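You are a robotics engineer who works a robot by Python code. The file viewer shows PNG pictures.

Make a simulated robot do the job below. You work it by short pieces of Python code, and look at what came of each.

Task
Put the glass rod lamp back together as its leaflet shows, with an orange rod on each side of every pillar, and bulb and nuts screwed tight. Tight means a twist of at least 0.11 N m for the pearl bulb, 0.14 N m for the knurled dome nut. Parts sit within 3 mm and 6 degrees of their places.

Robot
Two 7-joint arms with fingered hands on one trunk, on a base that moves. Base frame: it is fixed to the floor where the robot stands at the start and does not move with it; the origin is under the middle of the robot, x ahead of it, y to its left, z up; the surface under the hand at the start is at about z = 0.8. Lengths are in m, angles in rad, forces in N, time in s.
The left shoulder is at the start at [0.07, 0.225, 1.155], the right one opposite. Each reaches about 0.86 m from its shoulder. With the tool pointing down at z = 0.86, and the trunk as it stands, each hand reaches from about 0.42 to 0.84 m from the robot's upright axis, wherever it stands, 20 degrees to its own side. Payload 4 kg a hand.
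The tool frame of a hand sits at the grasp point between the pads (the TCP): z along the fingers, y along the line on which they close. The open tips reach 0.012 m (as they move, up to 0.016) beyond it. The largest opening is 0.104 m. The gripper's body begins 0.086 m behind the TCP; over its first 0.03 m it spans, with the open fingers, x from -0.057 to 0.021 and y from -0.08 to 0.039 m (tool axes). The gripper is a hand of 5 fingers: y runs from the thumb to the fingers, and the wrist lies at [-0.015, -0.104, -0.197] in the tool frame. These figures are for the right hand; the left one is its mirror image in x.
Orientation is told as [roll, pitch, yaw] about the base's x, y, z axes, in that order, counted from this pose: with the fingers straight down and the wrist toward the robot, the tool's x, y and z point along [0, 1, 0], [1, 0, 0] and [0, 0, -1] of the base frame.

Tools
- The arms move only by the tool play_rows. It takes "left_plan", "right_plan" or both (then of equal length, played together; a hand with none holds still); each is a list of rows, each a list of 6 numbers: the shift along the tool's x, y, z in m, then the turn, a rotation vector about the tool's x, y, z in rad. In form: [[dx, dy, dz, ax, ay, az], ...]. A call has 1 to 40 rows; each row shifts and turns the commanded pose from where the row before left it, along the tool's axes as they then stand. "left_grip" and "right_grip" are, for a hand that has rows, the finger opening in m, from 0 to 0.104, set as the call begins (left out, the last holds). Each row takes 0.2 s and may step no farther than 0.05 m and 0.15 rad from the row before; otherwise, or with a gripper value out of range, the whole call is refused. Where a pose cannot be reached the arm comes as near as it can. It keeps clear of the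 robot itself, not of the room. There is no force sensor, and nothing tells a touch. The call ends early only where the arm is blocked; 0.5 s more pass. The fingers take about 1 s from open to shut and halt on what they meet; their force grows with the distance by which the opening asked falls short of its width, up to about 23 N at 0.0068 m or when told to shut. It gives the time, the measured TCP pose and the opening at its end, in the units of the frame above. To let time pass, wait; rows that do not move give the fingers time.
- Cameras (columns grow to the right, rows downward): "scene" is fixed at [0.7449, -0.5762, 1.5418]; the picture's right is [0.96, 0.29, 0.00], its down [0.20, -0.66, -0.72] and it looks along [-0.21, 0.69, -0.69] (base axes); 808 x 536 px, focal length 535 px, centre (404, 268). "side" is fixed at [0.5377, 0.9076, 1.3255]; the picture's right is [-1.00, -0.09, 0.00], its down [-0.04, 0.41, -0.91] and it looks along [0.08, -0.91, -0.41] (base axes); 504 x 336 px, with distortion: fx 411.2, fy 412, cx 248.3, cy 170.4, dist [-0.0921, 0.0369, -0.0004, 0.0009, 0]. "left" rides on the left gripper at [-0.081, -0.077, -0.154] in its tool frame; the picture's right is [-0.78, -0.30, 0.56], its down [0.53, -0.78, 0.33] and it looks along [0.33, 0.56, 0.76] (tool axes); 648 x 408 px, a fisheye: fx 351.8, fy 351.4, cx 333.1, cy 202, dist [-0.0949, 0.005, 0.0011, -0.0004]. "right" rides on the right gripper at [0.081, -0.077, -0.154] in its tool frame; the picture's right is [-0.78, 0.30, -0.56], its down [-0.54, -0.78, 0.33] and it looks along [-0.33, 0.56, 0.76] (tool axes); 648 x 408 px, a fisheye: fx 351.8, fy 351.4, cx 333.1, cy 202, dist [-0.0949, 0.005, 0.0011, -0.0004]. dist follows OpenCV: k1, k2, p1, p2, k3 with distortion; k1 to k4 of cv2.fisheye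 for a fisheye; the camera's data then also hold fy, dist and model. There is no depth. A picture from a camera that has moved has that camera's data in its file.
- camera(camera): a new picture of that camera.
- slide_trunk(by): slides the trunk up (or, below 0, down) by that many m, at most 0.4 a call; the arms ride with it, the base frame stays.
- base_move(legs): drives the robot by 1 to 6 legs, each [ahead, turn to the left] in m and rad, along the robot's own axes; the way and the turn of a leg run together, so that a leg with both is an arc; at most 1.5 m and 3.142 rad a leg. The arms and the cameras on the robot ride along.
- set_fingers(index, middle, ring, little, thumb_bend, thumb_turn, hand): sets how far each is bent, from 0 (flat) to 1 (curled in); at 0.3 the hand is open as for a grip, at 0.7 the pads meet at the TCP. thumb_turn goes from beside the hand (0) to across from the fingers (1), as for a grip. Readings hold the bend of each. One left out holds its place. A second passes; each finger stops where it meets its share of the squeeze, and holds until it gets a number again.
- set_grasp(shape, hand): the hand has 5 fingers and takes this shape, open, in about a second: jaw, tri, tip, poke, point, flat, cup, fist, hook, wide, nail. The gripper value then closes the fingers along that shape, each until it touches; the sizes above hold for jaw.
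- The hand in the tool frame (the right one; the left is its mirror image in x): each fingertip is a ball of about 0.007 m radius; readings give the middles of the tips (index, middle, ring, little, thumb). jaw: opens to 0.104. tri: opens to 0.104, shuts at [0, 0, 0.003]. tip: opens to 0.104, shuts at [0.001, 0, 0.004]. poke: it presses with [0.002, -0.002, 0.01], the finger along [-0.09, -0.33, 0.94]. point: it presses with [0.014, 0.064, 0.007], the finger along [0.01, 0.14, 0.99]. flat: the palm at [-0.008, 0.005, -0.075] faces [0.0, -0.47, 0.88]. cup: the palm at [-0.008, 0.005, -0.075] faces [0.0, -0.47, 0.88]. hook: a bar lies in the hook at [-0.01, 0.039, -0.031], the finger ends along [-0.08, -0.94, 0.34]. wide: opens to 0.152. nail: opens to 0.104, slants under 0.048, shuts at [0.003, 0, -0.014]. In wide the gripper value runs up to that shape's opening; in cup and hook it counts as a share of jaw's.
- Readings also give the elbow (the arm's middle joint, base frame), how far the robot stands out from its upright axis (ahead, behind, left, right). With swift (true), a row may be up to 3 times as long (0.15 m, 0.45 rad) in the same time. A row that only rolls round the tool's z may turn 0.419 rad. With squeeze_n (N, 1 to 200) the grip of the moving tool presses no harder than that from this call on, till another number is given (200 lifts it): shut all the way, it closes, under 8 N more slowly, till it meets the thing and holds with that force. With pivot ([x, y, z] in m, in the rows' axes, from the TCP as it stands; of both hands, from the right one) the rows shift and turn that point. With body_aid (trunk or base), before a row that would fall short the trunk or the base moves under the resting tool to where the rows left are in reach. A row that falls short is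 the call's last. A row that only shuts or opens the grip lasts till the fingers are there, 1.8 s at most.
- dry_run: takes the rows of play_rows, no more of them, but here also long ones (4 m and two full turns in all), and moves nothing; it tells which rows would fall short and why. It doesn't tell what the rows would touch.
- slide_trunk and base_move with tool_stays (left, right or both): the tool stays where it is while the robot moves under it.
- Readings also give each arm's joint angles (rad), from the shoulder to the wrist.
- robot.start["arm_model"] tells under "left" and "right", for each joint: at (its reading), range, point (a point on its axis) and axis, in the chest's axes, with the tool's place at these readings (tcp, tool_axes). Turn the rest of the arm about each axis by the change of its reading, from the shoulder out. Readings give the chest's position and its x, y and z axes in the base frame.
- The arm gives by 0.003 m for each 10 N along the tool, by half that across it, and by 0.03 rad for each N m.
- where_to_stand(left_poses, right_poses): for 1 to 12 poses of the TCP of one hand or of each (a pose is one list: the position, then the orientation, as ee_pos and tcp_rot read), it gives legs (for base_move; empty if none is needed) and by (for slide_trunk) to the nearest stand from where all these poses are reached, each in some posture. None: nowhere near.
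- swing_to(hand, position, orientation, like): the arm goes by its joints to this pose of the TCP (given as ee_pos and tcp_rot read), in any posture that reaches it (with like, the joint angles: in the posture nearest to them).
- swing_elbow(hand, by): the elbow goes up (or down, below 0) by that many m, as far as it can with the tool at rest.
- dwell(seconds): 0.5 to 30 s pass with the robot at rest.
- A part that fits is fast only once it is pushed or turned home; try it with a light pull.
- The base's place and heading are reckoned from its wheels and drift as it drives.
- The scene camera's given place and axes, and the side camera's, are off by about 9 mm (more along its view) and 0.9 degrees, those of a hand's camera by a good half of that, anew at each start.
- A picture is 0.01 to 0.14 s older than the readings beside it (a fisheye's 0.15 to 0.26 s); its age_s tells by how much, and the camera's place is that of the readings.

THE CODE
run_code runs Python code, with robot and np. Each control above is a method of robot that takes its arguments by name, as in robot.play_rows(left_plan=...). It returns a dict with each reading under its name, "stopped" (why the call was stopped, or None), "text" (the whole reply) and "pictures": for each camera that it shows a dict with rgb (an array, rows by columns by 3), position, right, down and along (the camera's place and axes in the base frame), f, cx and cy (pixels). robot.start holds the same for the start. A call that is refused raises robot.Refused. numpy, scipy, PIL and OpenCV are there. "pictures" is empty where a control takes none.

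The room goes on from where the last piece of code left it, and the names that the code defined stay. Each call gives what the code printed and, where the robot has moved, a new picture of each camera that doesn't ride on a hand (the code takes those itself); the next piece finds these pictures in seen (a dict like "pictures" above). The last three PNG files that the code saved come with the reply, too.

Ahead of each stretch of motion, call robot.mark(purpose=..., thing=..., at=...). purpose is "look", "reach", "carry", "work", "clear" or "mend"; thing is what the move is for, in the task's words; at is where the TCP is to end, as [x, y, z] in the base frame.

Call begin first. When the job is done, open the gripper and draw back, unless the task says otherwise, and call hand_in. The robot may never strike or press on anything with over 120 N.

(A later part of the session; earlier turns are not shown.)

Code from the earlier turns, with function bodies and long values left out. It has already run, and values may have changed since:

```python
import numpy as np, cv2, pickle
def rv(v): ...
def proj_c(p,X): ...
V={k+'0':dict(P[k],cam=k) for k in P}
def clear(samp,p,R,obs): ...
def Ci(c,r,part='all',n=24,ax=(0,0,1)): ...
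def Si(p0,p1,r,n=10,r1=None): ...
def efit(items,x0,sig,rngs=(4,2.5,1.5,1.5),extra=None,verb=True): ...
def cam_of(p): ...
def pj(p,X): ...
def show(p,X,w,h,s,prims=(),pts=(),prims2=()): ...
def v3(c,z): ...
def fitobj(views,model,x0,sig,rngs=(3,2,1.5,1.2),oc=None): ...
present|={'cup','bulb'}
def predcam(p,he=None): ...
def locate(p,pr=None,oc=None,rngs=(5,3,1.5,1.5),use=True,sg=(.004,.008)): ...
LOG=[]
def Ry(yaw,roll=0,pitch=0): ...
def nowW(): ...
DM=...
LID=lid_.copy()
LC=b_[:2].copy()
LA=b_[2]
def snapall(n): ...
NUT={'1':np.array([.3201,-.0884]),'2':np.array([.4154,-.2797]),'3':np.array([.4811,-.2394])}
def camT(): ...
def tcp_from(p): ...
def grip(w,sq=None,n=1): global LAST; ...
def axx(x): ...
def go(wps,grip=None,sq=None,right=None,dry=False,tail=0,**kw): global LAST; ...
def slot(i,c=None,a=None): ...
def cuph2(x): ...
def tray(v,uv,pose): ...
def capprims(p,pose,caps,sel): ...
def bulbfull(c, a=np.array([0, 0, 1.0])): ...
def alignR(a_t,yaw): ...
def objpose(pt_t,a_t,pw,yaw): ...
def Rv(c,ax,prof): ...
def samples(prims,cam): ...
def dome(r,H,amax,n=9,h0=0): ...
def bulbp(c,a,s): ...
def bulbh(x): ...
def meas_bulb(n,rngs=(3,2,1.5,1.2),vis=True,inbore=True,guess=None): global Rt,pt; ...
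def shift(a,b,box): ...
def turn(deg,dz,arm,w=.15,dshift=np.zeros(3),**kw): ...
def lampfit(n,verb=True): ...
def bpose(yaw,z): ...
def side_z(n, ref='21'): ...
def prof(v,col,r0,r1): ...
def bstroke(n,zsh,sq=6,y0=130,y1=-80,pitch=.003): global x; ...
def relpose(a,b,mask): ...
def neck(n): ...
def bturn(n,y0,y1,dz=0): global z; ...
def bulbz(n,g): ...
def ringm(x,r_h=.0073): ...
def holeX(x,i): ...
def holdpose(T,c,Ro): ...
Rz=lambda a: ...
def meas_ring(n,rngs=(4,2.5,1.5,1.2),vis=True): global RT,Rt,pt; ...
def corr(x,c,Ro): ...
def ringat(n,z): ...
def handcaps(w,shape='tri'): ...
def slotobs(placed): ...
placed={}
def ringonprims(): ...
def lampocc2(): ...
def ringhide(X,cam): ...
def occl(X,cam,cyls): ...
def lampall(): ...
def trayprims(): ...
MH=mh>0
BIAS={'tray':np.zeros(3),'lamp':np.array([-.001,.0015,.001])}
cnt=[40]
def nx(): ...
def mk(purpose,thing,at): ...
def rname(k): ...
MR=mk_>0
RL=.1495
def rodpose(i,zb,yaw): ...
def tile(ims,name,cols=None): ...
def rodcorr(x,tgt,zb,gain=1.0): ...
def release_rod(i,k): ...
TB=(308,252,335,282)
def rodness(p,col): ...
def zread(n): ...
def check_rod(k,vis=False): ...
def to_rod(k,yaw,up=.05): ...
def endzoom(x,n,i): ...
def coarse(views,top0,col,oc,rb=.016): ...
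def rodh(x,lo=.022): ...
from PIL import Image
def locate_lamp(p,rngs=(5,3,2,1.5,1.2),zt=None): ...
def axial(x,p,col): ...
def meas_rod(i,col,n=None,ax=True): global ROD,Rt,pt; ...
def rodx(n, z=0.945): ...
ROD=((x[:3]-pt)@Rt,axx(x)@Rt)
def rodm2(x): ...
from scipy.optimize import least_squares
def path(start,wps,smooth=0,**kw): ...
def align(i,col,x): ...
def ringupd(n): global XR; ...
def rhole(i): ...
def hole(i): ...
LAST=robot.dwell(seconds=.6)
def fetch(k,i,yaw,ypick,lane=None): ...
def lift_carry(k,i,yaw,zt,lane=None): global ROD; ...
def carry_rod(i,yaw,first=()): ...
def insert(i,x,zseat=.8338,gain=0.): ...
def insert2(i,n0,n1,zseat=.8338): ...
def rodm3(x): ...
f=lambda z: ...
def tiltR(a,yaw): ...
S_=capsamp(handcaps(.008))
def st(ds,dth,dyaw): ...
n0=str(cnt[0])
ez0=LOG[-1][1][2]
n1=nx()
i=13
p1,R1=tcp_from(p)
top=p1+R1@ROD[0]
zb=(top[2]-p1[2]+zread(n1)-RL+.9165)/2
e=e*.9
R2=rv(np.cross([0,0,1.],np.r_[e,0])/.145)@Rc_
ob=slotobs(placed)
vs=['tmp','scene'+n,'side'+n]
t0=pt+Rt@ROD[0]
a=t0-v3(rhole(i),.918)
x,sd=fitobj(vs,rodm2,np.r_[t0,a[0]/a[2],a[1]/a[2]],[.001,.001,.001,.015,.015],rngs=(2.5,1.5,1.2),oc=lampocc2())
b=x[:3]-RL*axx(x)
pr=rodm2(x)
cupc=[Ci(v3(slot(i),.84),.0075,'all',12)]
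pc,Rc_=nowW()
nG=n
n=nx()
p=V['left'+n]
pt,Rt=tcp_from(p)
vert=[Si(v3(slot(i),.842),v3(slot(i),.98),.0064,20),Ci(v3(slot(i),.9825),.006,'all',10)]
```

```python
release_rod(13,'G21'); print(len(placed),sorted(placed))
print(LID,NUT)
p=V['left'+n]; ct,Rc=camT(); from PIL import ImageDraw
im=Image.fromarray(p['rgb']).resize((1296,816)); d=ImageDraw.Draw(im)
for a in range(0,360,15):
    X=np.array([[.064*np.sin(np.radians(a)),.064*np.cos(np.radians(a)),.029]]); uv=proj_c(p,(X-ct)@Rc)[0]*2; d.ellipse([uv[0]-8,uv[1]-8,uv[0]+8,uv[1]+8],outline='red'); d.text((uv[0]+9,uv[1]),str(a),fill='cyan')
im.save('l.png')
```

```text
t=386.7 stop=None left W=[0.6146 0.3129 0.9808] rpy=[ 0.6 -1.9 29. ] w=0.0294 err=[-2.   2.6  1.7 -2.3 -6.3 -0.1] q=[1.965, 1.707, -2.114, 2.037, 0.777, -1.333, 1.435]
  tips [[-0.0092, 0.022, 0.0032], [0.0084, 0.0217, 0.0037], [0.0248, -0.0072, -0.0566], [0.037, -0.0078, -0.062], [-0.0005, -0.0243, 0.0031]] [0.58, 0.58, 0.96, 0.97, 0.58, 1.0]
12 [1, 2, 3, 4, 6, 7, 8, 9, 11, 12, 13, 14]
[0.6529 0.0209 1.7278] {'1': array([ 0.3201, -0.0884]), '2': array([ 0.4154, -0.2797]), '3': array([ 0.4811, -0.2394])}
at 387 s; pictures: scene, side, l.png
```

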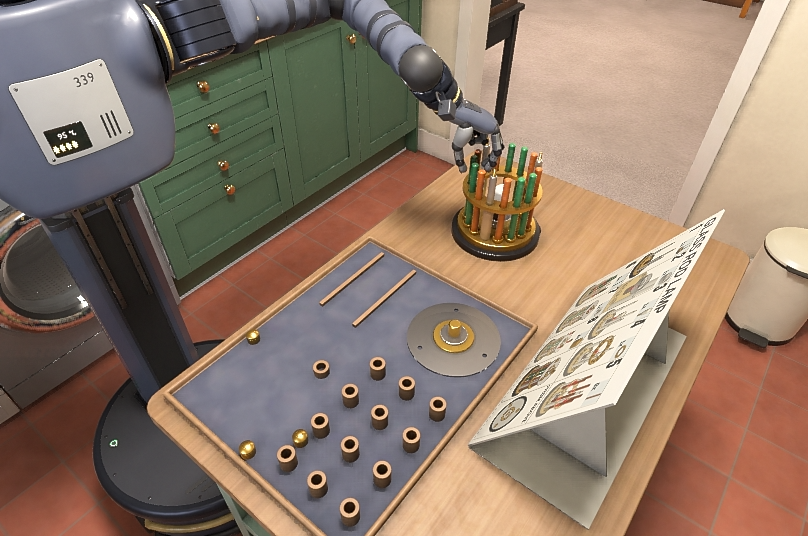

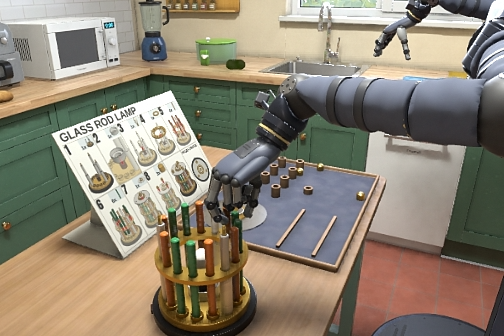

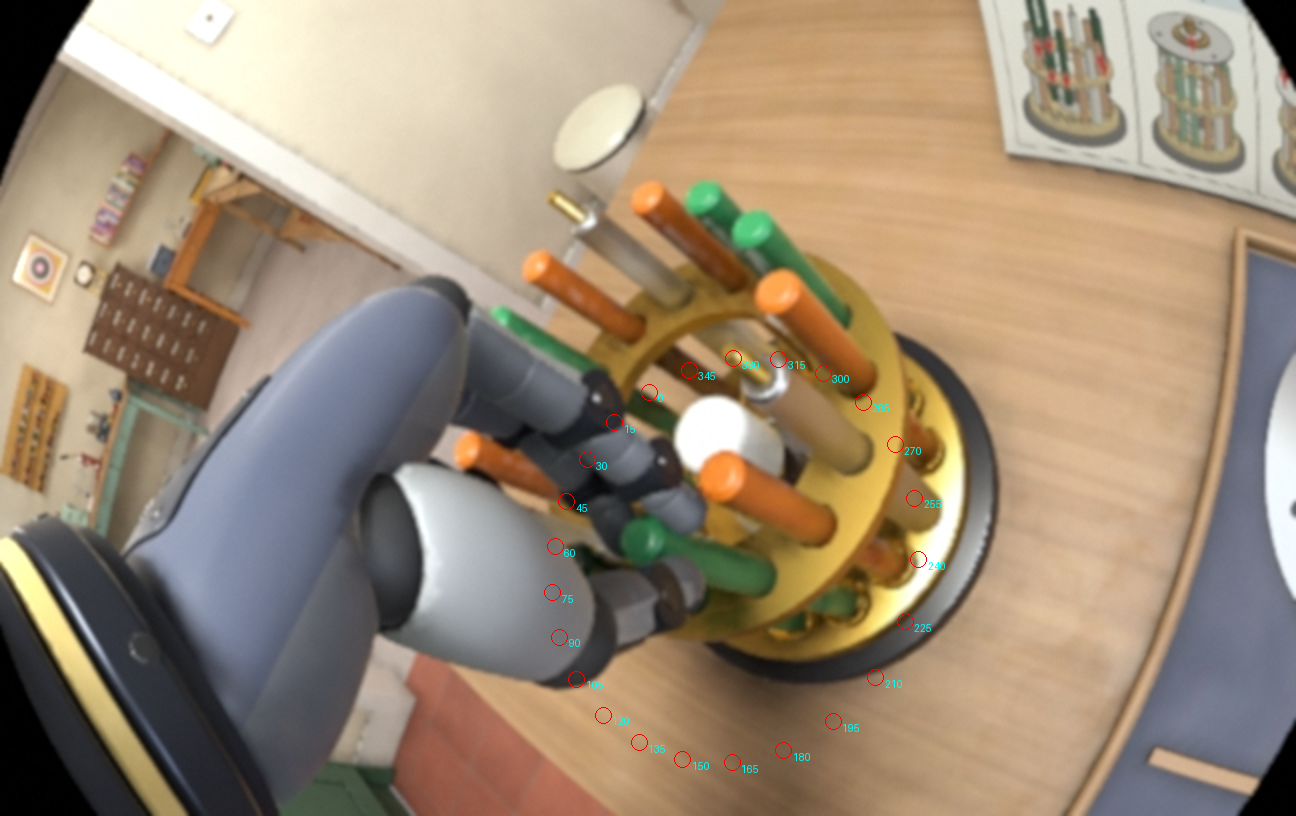

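```python
print({k:round(v,4) for k,v in DM.items()})
pc,Rc_=nowW(); Rg=Ry(-19); g=v3(LID,.841)-BIAS['tray']; mk('reach','lid',g)
go([(pc+[0,0,.025],Rc_,.02),(v3(pc,1.035),Rc_)])
a=nowW()[0]
go([(v3((a[:2]*.55+g[:2]*.45),1.02),Ry(5)),(g+[0,0,.07],Rg),(g+[0,0,.028],Rg,.02)],grip=.042,v=.045,w=.14,tail=2)
n=nx(); snapall(n); p=V['left'+n]; p['mask']=MH; pr,oc=trayprims(); locate(p,pr,oc,rngs=(4,2.5,1.5,1.2),sg=(.0008,.0008),use=False); pt,Rt=tcp_from(p)
print('lid in tool',np.round(1000*(v3(LID,.837)-pt)@Rt,1),'z',pt[2],zread(n),'bias',np.round(1000*(pt-nowW()[0]),1))
knob=[Ci(v3(LID,.848),.0095,'all',14),Si(v3(LID,.825),v3(LID,.847),.0095,5)]
show(p,(400,270),260,240,4,pr,prims2=knob).save('h.png')
tile([show(V['scene'+n],v3(LC,.93),100,130,6),show(V['side'+n],v3(LC,.92),120,150,5)],'s.png')
```

```text
{'rr': np.float64(0.0064), 'rtop': np.float64(0.9581), 'hb': np.float64(0.8083), 'hr': np.float64(0.0122), 'ht': np.float64(0.834), 'lidr': np.float64(0.0826), 'lidz': np.float64(0.8121), 'lidb': np.float64(0.8129), 'lr2': np.float64(0.0359), 'lz2': np.float64(0.8163), 'lh': np.float64(0.0034), 'ro': np.float64(0.0808), 'rz': np.float64(0.824), 'rb': np.float64(0.8245), 'ri': np.float64(0.0483), 'rh': np.float64(0.0068)}
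t=387.9 stop=None left W=[0.6141 0.3103 1.0355] rpy=[ 0.4 -1.9 29. ] w=0.0294 err=[-2.5  0.   0.5 -4.  -7.2 -0.1] q=[2.014, 1.719, -1.972, 2.056, 0.871, -1.466, 1.326]
t=390.8 stop=None left W=[0.6521 0.0229 0.8685] rpy=[  0.    0.1 -19. ] w=0.0402 err=[-2.2  1.6  0.4  1.1  0.6  0.5] q=[1.587, 0.967, -2.122, 1.735, 0.726, -0.768, 1.405]
  fit [(112, 0.26)]
lid in tool [-1.4  2.3 31.5] z 0.8685407920441726 0.8684576867782268 bias [-3.1  1.7  0.5]
at 391 s; pictures: scene, side, h.png, s.png
```

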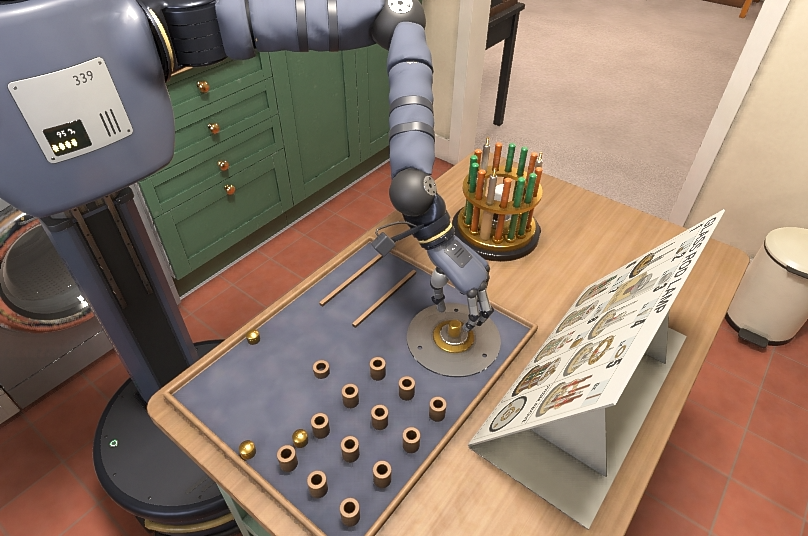

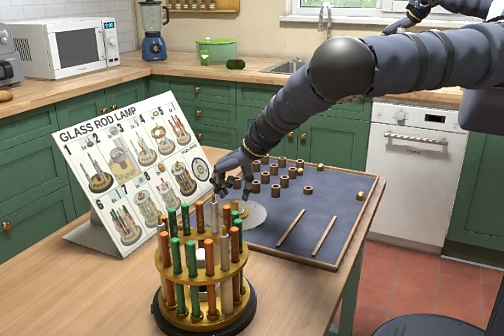

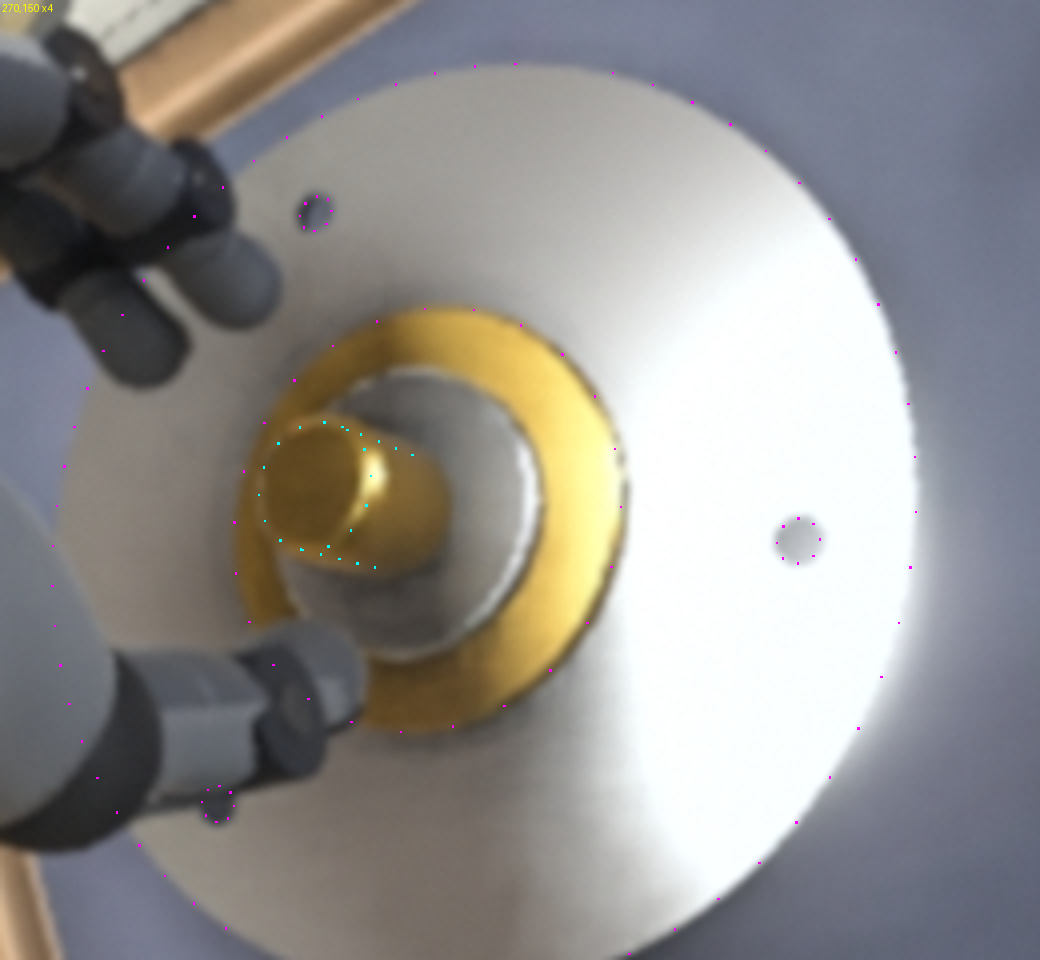

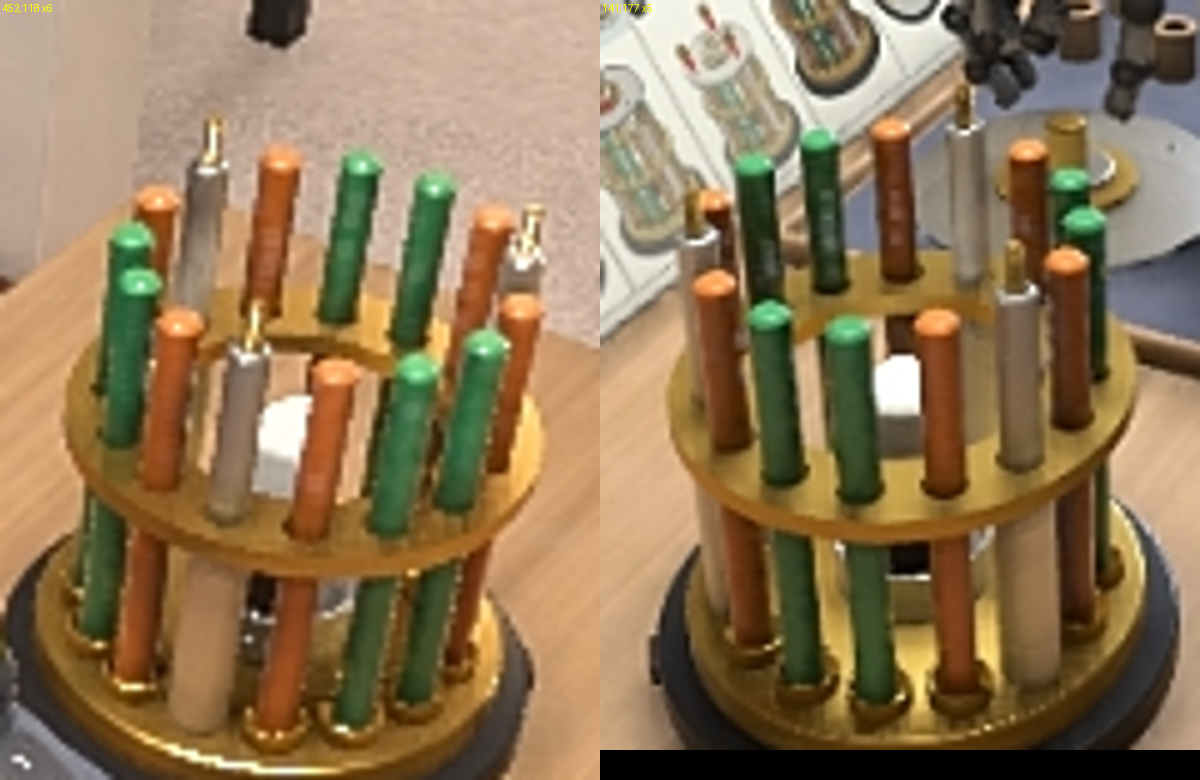

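```python
NCLEAR=n
for i in sorted(placed):
    def mdl(y): return [Ci(v3(slot(i)+y[:2],y[2]-.0006),.006,'far',9),Si(v3(slot(i)+y[:2],y[2]-.003),v3(slot(i)+y[:2]*.8,y[2]-.02),.0064,4)]
    oc=[o for o in lampocc2() if np.hypot(o[0]-slot(i)[0],o[1]-slot(i)[1])>.005]
    out=[]
    for z0 in (.982,.985):
        y,sd=efit([(V[v+n],(lambda y,p=V[v+n]:(*cam_of(p),mdl(y))),oc) for v in ['side','scene']],np.array([0,0,z0]),[.001,.001,.003],(2.5,1.5,1.2),verb=False); out.append(np.round(1000*y,1))
    print(i,placed[i],out)
pr=[Ci(v3(slot(i),.9824),.006,'all',10) for i in placed]
st_=[q for i in (0,5,10) for q in (Si(v3(slot(i),.985),v3(slot(i),1.0),.0025,5),Ci(v3(slot(i),1.001),.002,'far',3))]
tile([show(V['scene'+n],v3(LC,.98),90,56,10,pr,prims2=st_),show(V['side'+n],v3(LC,.98),100,62,9,pr,prims2=st_)],'s.png')
```

```text
1 O31 [array([  0.5,  -0.3, 983.1]), array([  0.5,  -0.3, 983.2])]
2 G11 [array([  0.3,  -0.4, 983.2]), array([  0.3,  -0.4, 983.3])]
3 G10 [array([  1. ,   0. , 983.5]), array([  1. ,   0. , 983.5])]
4 O01 [array([  0.7,  -0.4, 983.2]), array([  0.7,  -0.4, 983.2])]
6 O02 [array([  0.3,   0.6, 983.5]), array([  0.3,   0.5, 983.6])]
7 G12 [array([  0.7,   0.2, 983. ]), array([  0.7,   0.2, 983. ])]
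8 G22 [array([  0.6,   0.1, 983.5]), array([  0.6,   0.1, 983.5])]
9 O00 [array([  0.4,  -0.7, 982.9]), array([  0.4,  -0.7, 983. ])]
11 O30 [array([  0.2,  -0.1, 983.4]), array([  0.2,  -0.1, 983.4])]
12 G20 [array([  0.3,   0.6, 983.4]), array([  0.3,   0.7, 983.5])]
13 G21 [array([  0.5,  -0. , 983.2]), array([  0.5,  -0. , 983.2])]
14 O32 [array([ -0.3,   0.6, 983.4]), array([ -0.3,   0.6, 983.4])]
at 391 s; pictures: s.png
```

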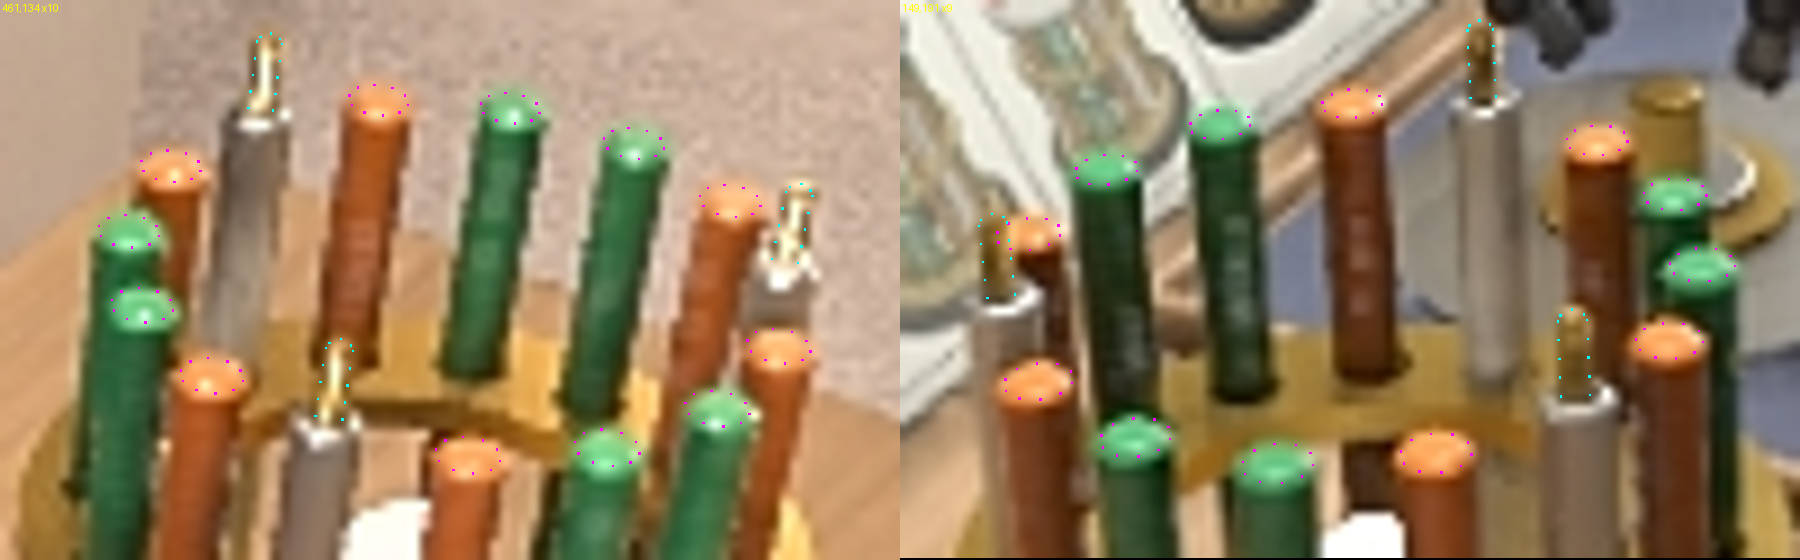

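```python
def pilm(y):
    pr=[]
    for k in range(3):
        c=y[:2]+y[3]*np.array([np.cos(y[2]+k*2*np.pi/3),np.sin(y[2]+k*2*np.pi/3)])
        pr+=[Si(v3(c,.93),v3(c,.98),y[4],14),Si(v3(c,.987),v3(c,.998),y[5],6),Ci(v3(c,y[6]),.002,'far',3)]
    return pr
for nn in (NCLEAR,):
    oc=[o for o in lampocc2()]
    y,sd=efit([(V[v+nn],(lambda y,p=V[v+nn]:(*cam_of(p),pilm(y))),oc) for v in ['side','scene']],np.r_[LC,LA,.064,.0067,.0025,1.001],[.001,.001,.01,.0005,.0005,.0005,.001],(2,1.5,1.2))
    print(np.round(1000*(y-np.r_[LC,LA,.064,.0067,.0025,1.001]),2),np.round(1000*sd,2))
YP=y.copy()
pc,Rc_=nowW(); tgt=v3(LID,.8405)-Rt@[0,0.0003,0]
go([(pc+(tgt-v3(pt,zread(n))),Rc_,.01)],tail=1)
n=nx(); snapall(n); p=V['left'+n]; p['mask']=MH; pr,oc=trayprims(); locate(p,pr,oc,rngs=(4,2.5,1.5,1.2),sg=(.0008,.0008),use=False); pt,Rt=tcp_from(p)
print('lid in tool',np.round(1000*(v3(LID,.837)-pt)@Rt,1),'z',pt[2],zread(n),'bias',np.round(1000*(pt-nowW()[0]),1))
knob=[Ci(v3(LID,.848),.0107,'all',14),Si(v3(LID,.825),v3(LID,.847),.0107,5)]
show(p,(380,280),260,240,4,pr,prims2=knob).save('h.png')
```

```text
fit [(114, 0.25), (111, 0.25)]
[-0.15  0.32 -1.54  0.05  0.18 -0.51 -0.34] [0.11 0.51 1.41 0.11 0.08 0.15 0.43]
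t=392.0 stop=None left W=[0.6534 0.0207 0.8412] rpy=[ -0.1   0.1 -19. ] w=0.0402 err=[-2.2  1.3  1.1 -0.8  1.3  0.5] q=[1.513, 0.932, -2.108, 1.677, 0.67, -0.735, 1.447]
  fit [(87, 0.2)]
lid in tool [ 1.3 -1.2  6.2] z 0.8431706289515615 0.8415344487616061 bias [-2.  -0.   3.1]
at 392 s; pictures: scene, side, h.png
```

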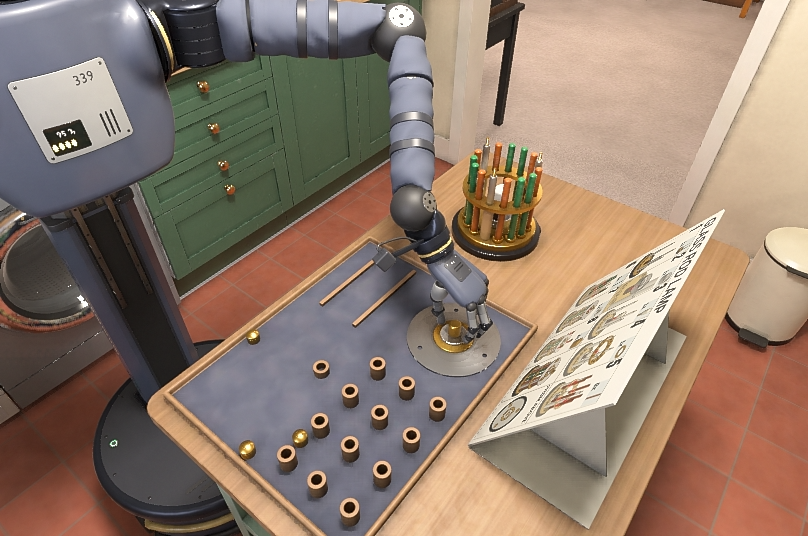

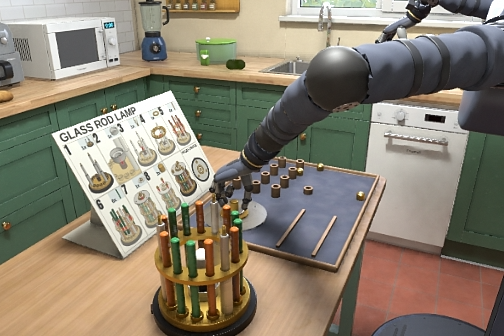

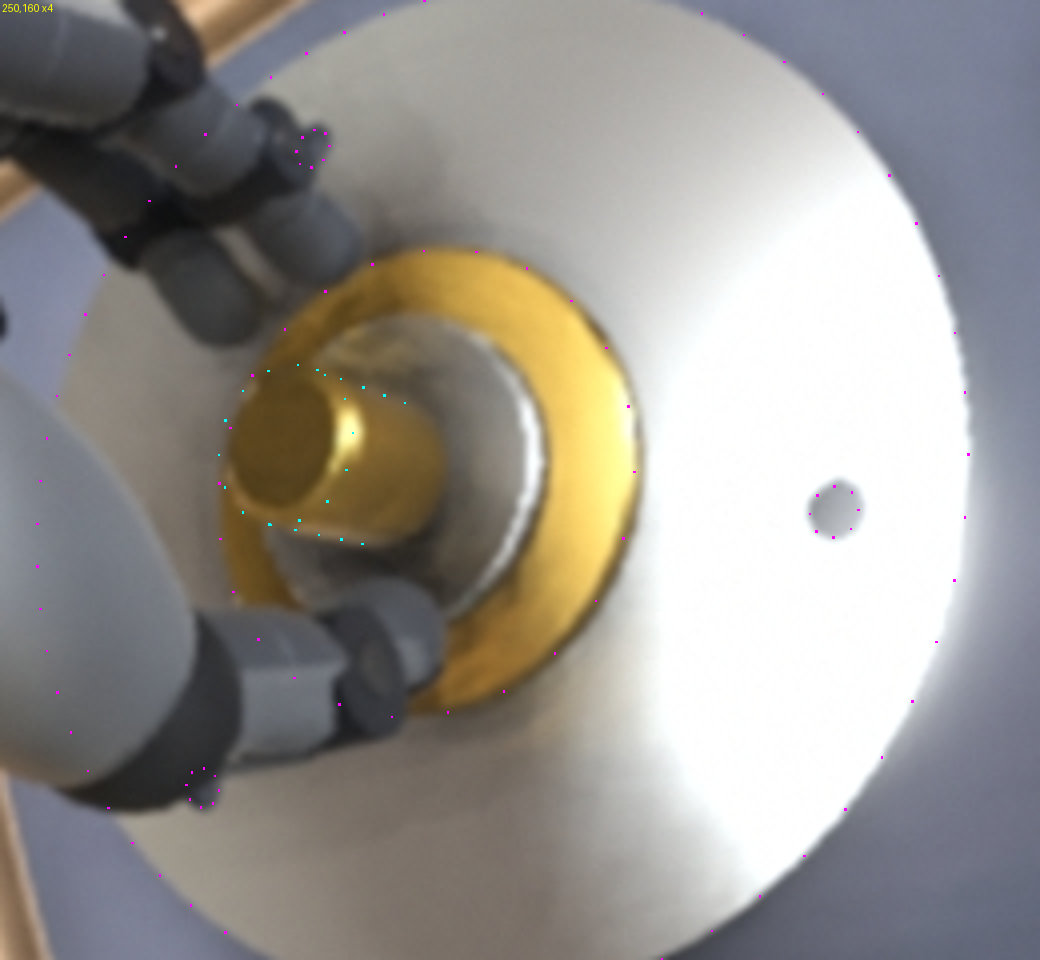

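```python
r=grip(0,22,n=2)
nG=nx(); snapall(nG)
present.discard('lid'); mk('carry','lid',v3(LC,1.016))
pc,Rc_=nowW(); go([(pc+[0,0,.008],Rc_,.004),(pc+[0,0,.035],Rc_,.012)],tail=2); n=nx(); snapall(n); print(LAST['left_fingertips'])
print('slip',shift(V['left'+nG],V['left'+n],(330,235,415,325)),shift(V['left'+nG],V['left'+n],(445,272,475,302)))
tile([show(V['left'+k],(380,280),260,240,3) for k in (nG,n)],'h.png')
```

```text
t=393.7 stop=None left W=[0.653  0.0228 0.8409] rpy=[  0.    0.1 -19. ] w=0.0124 err=[-2.6  3.4  0.8  1.1  0.6  0.5] q=[1.511, 0.934, -2.108, 1.677, 0.668, -0.735, 1.449]
  tips [[-0.0102, 0.0115, 0.0038], [0.0094, 0.0126, 0.0034], [0.0246, -0.0068, -0.0584], [0.0364, -0.0078, -0.065], [0.0011, -0.017, 0.003]] [0.65, 0.67, 0.97, 0.98, 0.63, 1.0]
t=395.6 stop=None left W=[0.655  0.0191 0.8763] rpy=[  0.    0.2 -19. ] w=0.0097 err=[-0.6 -0.3  1.2  1.8  2.5  0.5] q=[1.583, 0.963, -2.1, 1.728, 0.747, -0.78, 1.382]
[[-0.011, 0.0121, 0.0045], [0.0107, 0.0109, 0.0024], [0.0247, -0.0041, -0.066], [0.0373, -0.0055, -0.0697], [0.0, -0.0151, 0.0026]]
slip (array([-0.6 , -3.42]), 0.898) (array([-0.28, -5.8 ]), 0.988)
at 396 s; pictures: scene, side, h.png
```

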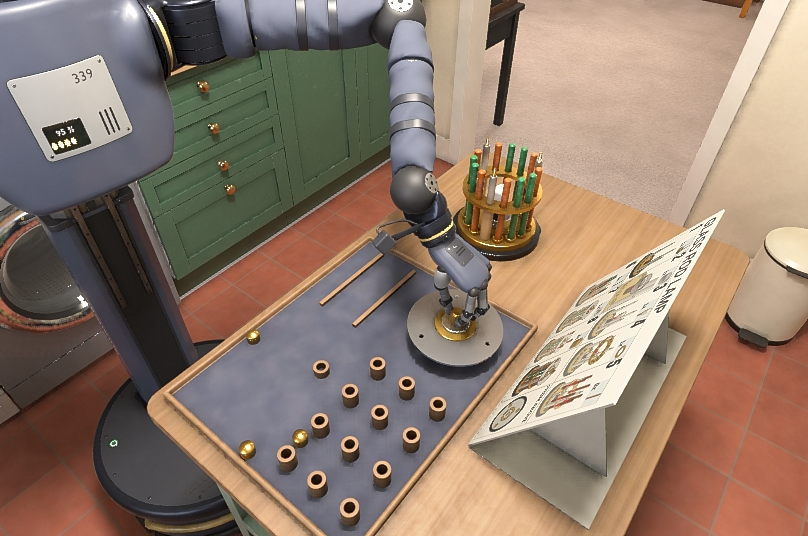

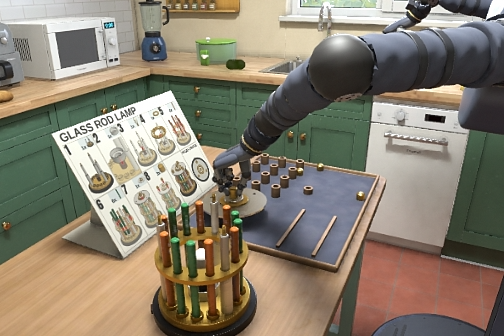

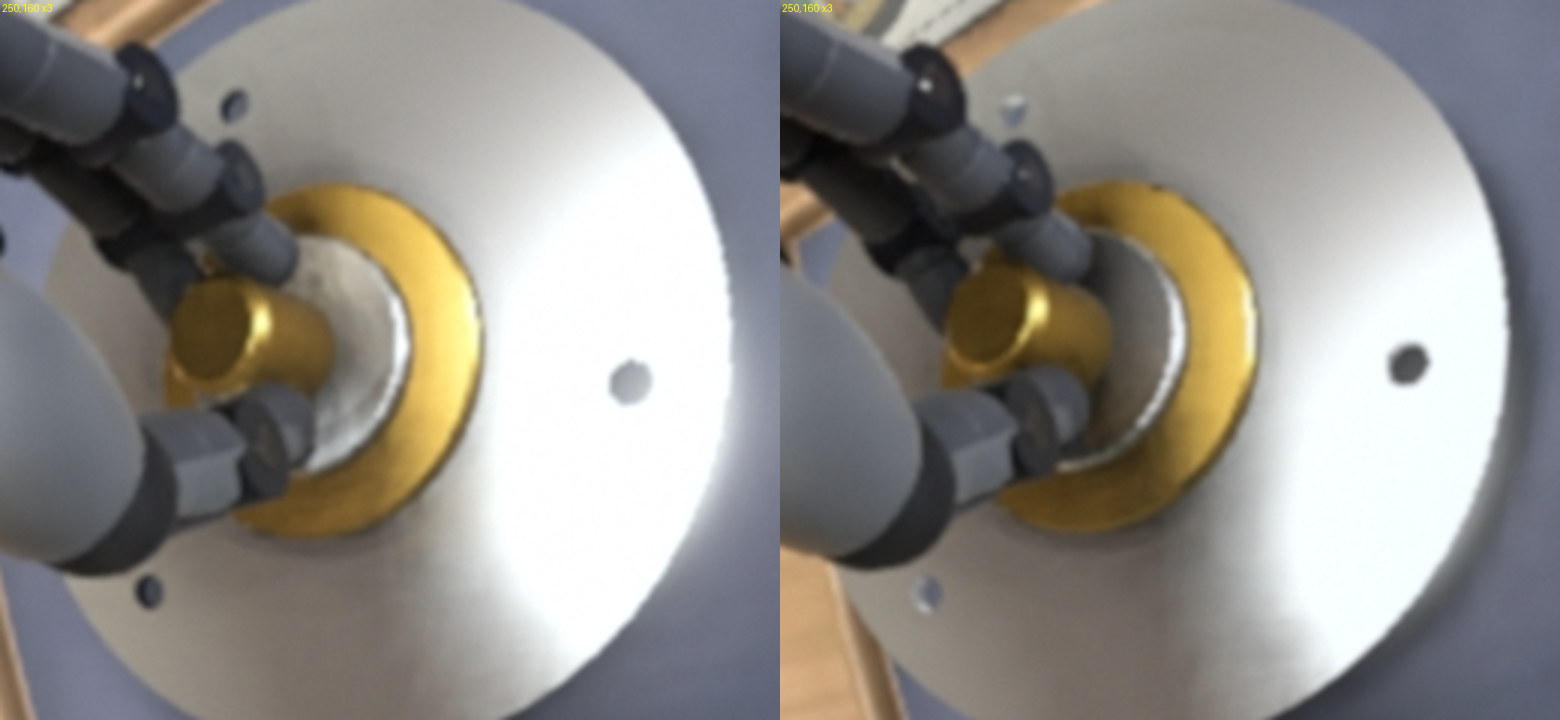

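```python
LT=.004
def lidm(x,hand=False):
    c=x[:3]; R=rv(np.r_[x[3:5],0])@rv([0,0,x[5]]); ax=R[:,2]
    pr=[Ci(c,.0825,'far',36,ax),Ci(c-LT*ax,.0822,'near',36,ax),Ci(c+.0042*ax,.0359,'far',14,ax)]
    if hand: pr+=[Ci(c+R@[.064*np.cos(k*2*np.pi/3),.064*np.sin(k*2*np.pi/3),0],.0036,'all',16,ax) for k in range(3)]
    return pr
def lidR(x): return rv(np.r_[x[3:5],0])@rv([0,0,x[5]])
def lidholes(x,d=0): return np.array([x[:3]+lidR(x)@[.064*np.cos(k*2*np.pi/3),.064*np.sin(k*2*np.pi/3),-d] for k in range(3)])
def holepx(p,uv0,r=8.):
    # centre of a hole from a circle/ellipse fit to the strongest gradient ring
    im=cv2.GaussianBlur(p['rgb'].astype(np.float32).mean(2),(0,0),.6); uv=np.array(uv0,float)
    return uv
p=V['left'+n]; c_,R_=predcam(p); p['W']=(c_,R_); pt,Rt=tcp_from(p)
obs=np.array([[250+(1015-780)/3,160+108/3],[250+(928-780)/3,160+595/3],[250+(1408-780)/3,160+363/3]])
x0=np.r_[LID[:2],.8121+.035,0,0,LID[2]]
print(pj(p,lidholes(x0)))
H0=pj(p,lidholes(x0)); order=[np.argmin(np.linalg.norm(obs-h,axis=1)) for h in H0]
x1=least_squares(lambda x:np.r_[(pj(p,lidholes(x))-obs[order]).ravel(),(x-x0)/np.array([.01,.01,.005,.1,.1,.1])*.3],x0).x; print(x1)
V['tmp']=dict(p,mask=MR)
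items=[(V['tmp'],lambda x:(*cam_of(V['tmp']),lidm(x,True)),None)]
x,sd=efit(items,x1,[.003]*3+[.05]*3,(4,3,2,1.5,1.2)); print(x,np.degrees(x[3:]-[0,0,LID[2]]),sd)
xs,sd=efit([(V[v+n],(lambda y,p=V[v+n]:(*cam_of(p),lidm(y))),lampocc2()) for v in ['side','scene']],x,[.003]*3+[.05,.05,.001],(4,3,2,1.5,1.2)); print(xs,np.degrees(xs[3:]-[0,0,LID[2]]),sd)
tile([show(V['tmp'],(380,275),270,260,3,lidm(x,True)),show(V['scene'+n],xs[:3],110,100,5,lidm(xs,True)),show(V['side'+n],xs[:3],80,60,6,lidm(xs,True))],'h.png')
print('lid in tool',np.round(1000*(x[:3]-pt)@Rt,1),np.degrees(lidR(x)[:,2]@Rt))
```

```text
[[299.2057 359.514 ]
 [458.8506 290.1602]
 [326.8911 198.1571]]
[ 0.653   0.0179  0.8509 -0.0107  0.0717  1.7507]
  fit [(52, 0.21)]
[0.6549 0.019  0.8466 0.0264 0.0412 1.7572] [1.5123 2.3599 1.6805] [0.0001 0.0001 0.0003 0.0054 0.0047 0.0021]
  fit [(66, 0.28), (79, 0.24)]
[0.6537 0.02   0.8478 0.0141 0.0414 1.7572] [0.8066 2.3706 1.6805] [0.0001 0.0002 0.0002 0.003  0.0039 0.001 ]
lid in tool [ 0.2 -0.3 29.4] [ -0.6557   2.5272 -57.2363]
at 396 s; pictures: h.png
```

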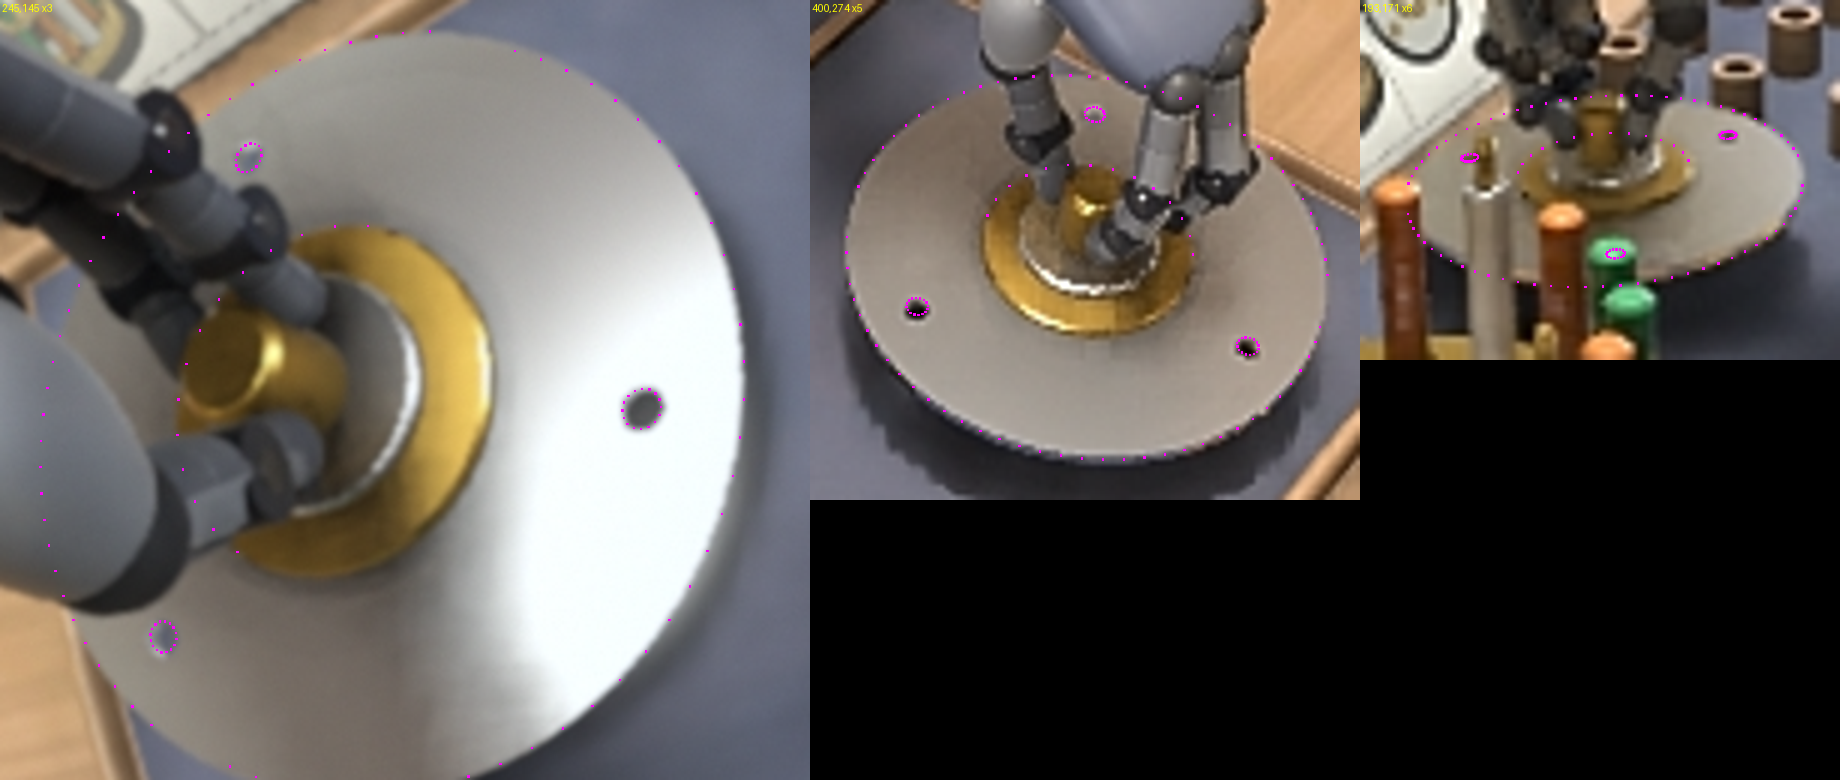

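```python
xm=(x+xs)/2; xm[5]=x[5]
pc,Rc_=nowW(); TL=((xm[:3]-pc)@Rc_,Rc_.T@lidR(xm))   # lid in commanded tool frame
STUD=np.r_[(LC+YP[:2])/2,(LA+YP[2])/2]; print(STUD-np.r_[LC,LA])
LYAW=STUD[2]+4*np.pi/3; print(np.degrees(LYAW-xm[5]))
lp=lambda c,z,yaw=LYAW: holdpose(TL,v3(c,z),rv([0,0,yaw]))
u=(STUD[:2]-xm[:2]); u/=np.linalg.norm(u); nG=n
go([lp(xm[:2],.90,xm[5]+.05),lp(xm[:2]+u*.11,1.045,xm[5]+.4),(*lp(STUD[:2],1.045),.035),(*lp(STUD[:2],1.015),.012)],v=.035,w=.1,tail=4,smooth=3)
n=nx(); snapall(n); print(LAST['left_fingertips'])
print('slip',shift(V['left'+nG],V['left'+n],(330,235,415,325)),shift(V['left'+nG],V['left'+n],(445,266,475,296)))
tile([show(V['scene'+n],v3(LC,.99),100,80,9),show(V['side'+n],v3(LC,.99),120,90,8)],'s.png')
Image.fromarray(V['left'+n]['rgb']).resize((1296,816),Image.LANCZOS).save('l.png')
```

```text
[-0.0001  0.0002 -0.0008]
36.65952076118579
t=401.2 stop=None left W=[0.6671 0.3445 1.0441] rpy=[-0.5 -2.7 17.8] w=0.0078 err=[-2.7  1.2  1.2 -2.9 -2.3  2.4] q=[1.977, 1.712, -1.909, 1.826, 0.979, -1.215, 0.974]
[[-0.0129, 0.0035, 0.0023], [0.0074, 0.0133, 0.0034], [0.0247, -0.0041, -0.066], [0.0373, -0.0055, -0.0697], [0.0077, -0.015, 0.002]]
slip (array([-1.72,  7.6 ]), 0.693) (array([-46.06,   7.46]), 0.347)
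at 401 s; pictures: scene, side, s.png, l.png
```

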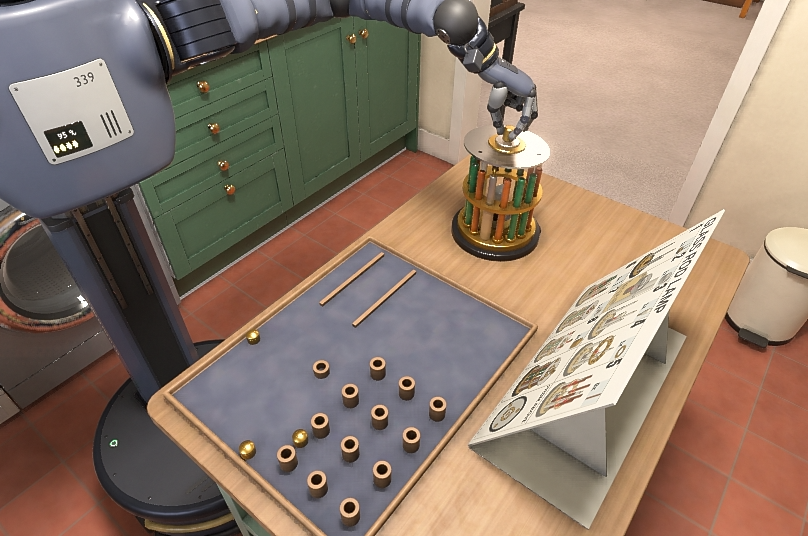

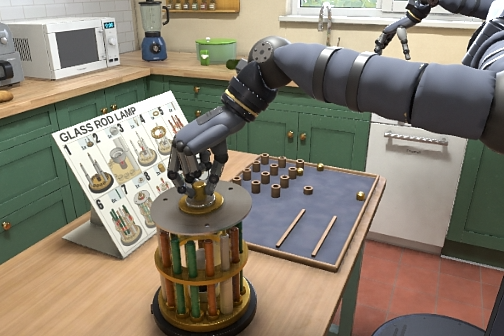

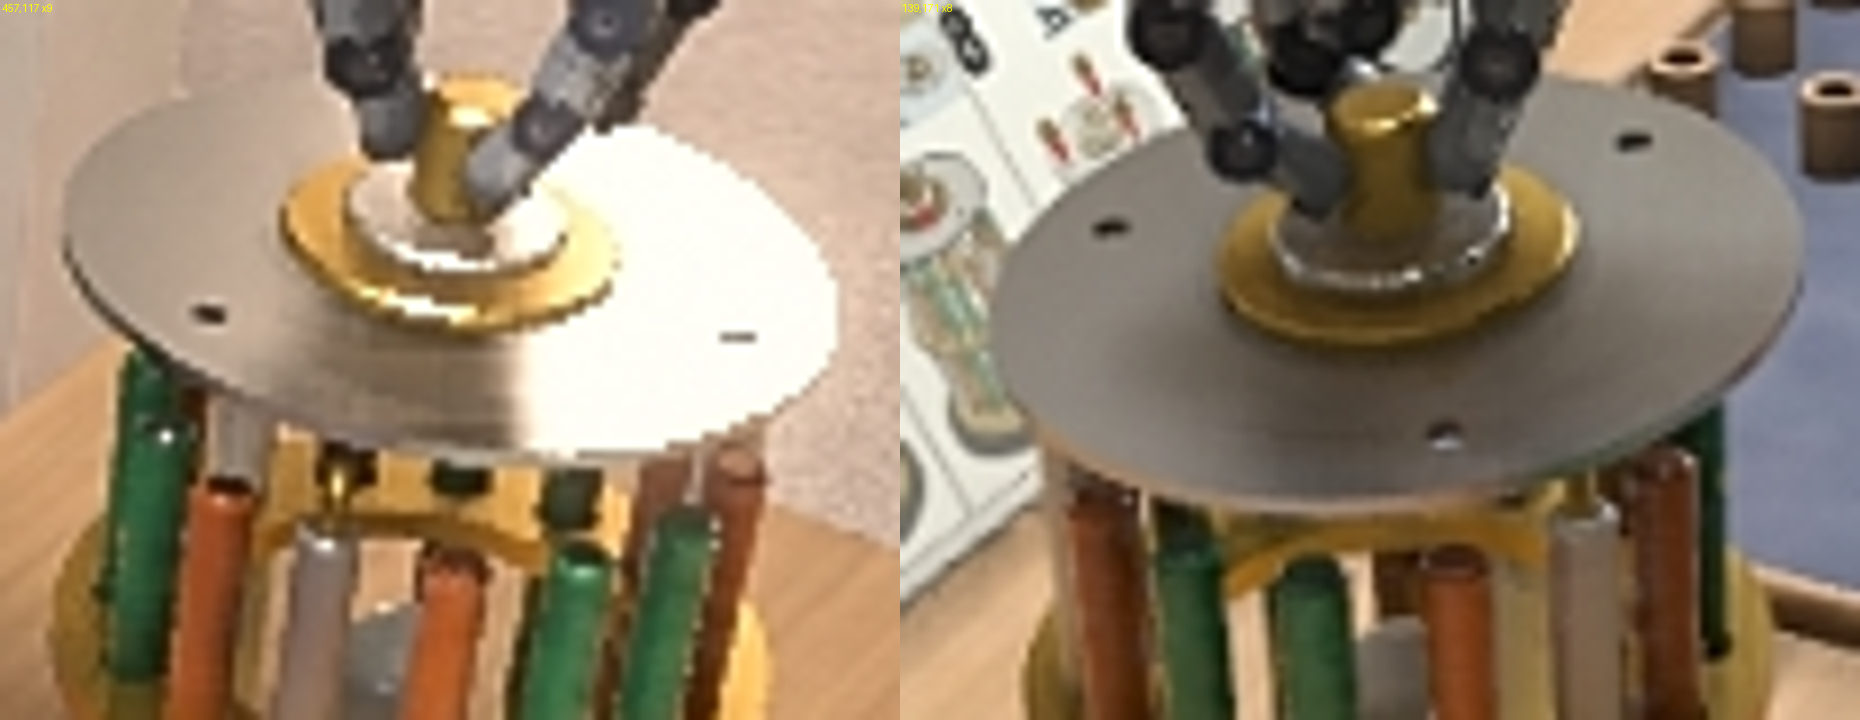

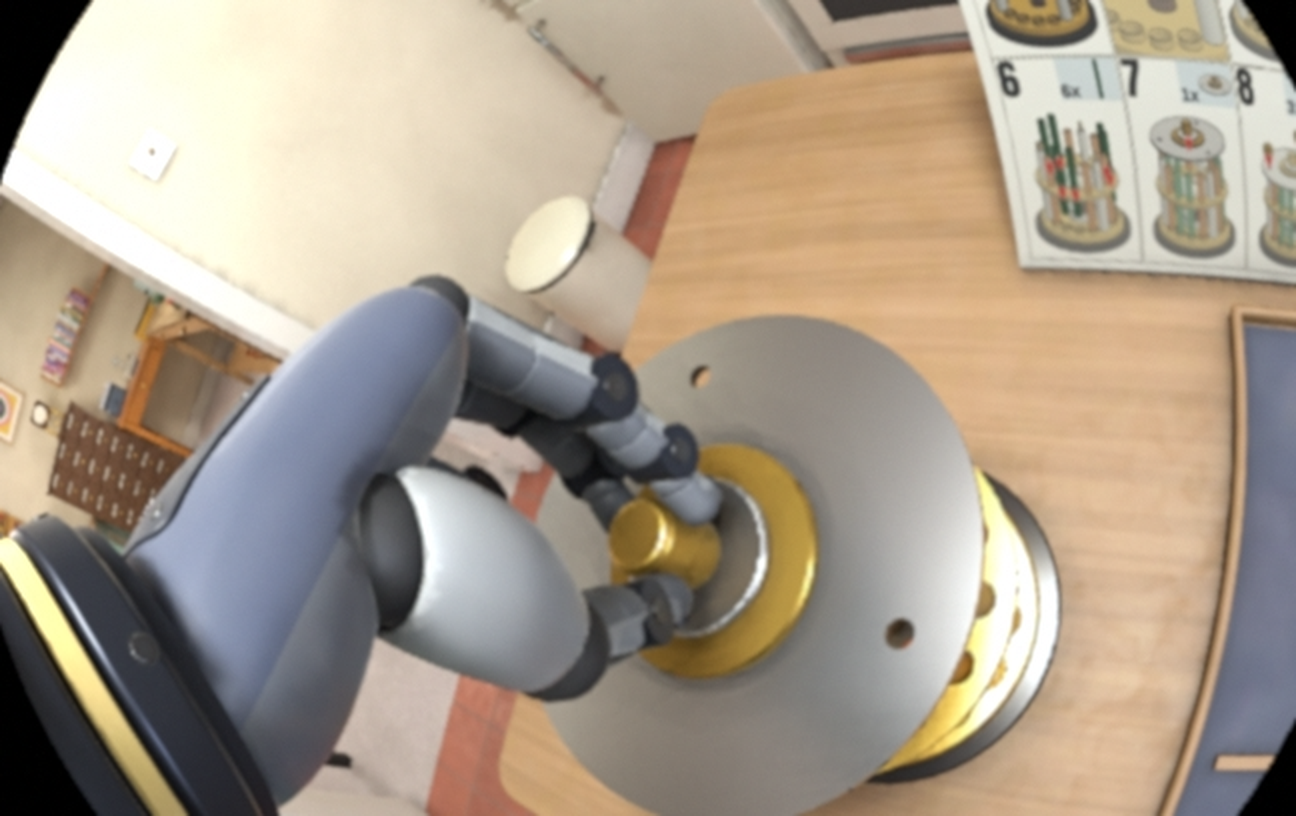

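```python
nA=n
r=grip(0,11,n=5); nB=nx(); snapall(nB)
r=robot.dwell(seconds=1.0); LAST=r; print(r['left_fingertips'],r['left_bend']); n=nx(); snapall(n)
for a_,b_ in ((nA,nB),(nB,n)): print(shift(V['left'+a_],V['left'+b_],(435,302,465,332)),shift(V['left'+a_],V['left'+b_],(338,176,362,200)))
tile([show(V['left'+k],(380,275),240,240,2.5) for k in (nA,nB,n)],'h.png')
```

```text
t=402.6 stop=None left W=[0.6667 0.3439 1.0439] rpy=[-0.5 -2.7 17.8] w=0.01 err=[-3.1  0.6  1.  -2.9 -2.3  2.4] q=[1.977, 1.712, -1.911, 1.827, 0.977, -1.213, 0.976]
  tips [[-0.0079, 0.0092, 0.0034], [0.0074, 0.0133, 0.0034], [0.0247, -0.0041, -0.066], [0.0373, -0.0055, -0.0697], [-0.002, -0.0173, 0.0027]] [0.68, 0.66, 1.0, 1.0, 0.64, 1.0]
[[-0.0079, 0.0092, 0.0034], [0.0074, 0.0133, 0.0034], [0.0247, -0.0041, -0.066], [0.0373, -0.0055, -0.0697], [0.0001, -0.0166, 0.0034]] [0.68, 0.65, 1.0, 1.0, 0.64, 1.0]
(array([-24.56,  -5.74]), 0.429) (array([5.77, 8.86]), 0.293)
(array([1.47, 7.33]), 0.998) (array([2.06, 1.86]), 0.952)
at 404 s; pictures: scene, side, h.png
```

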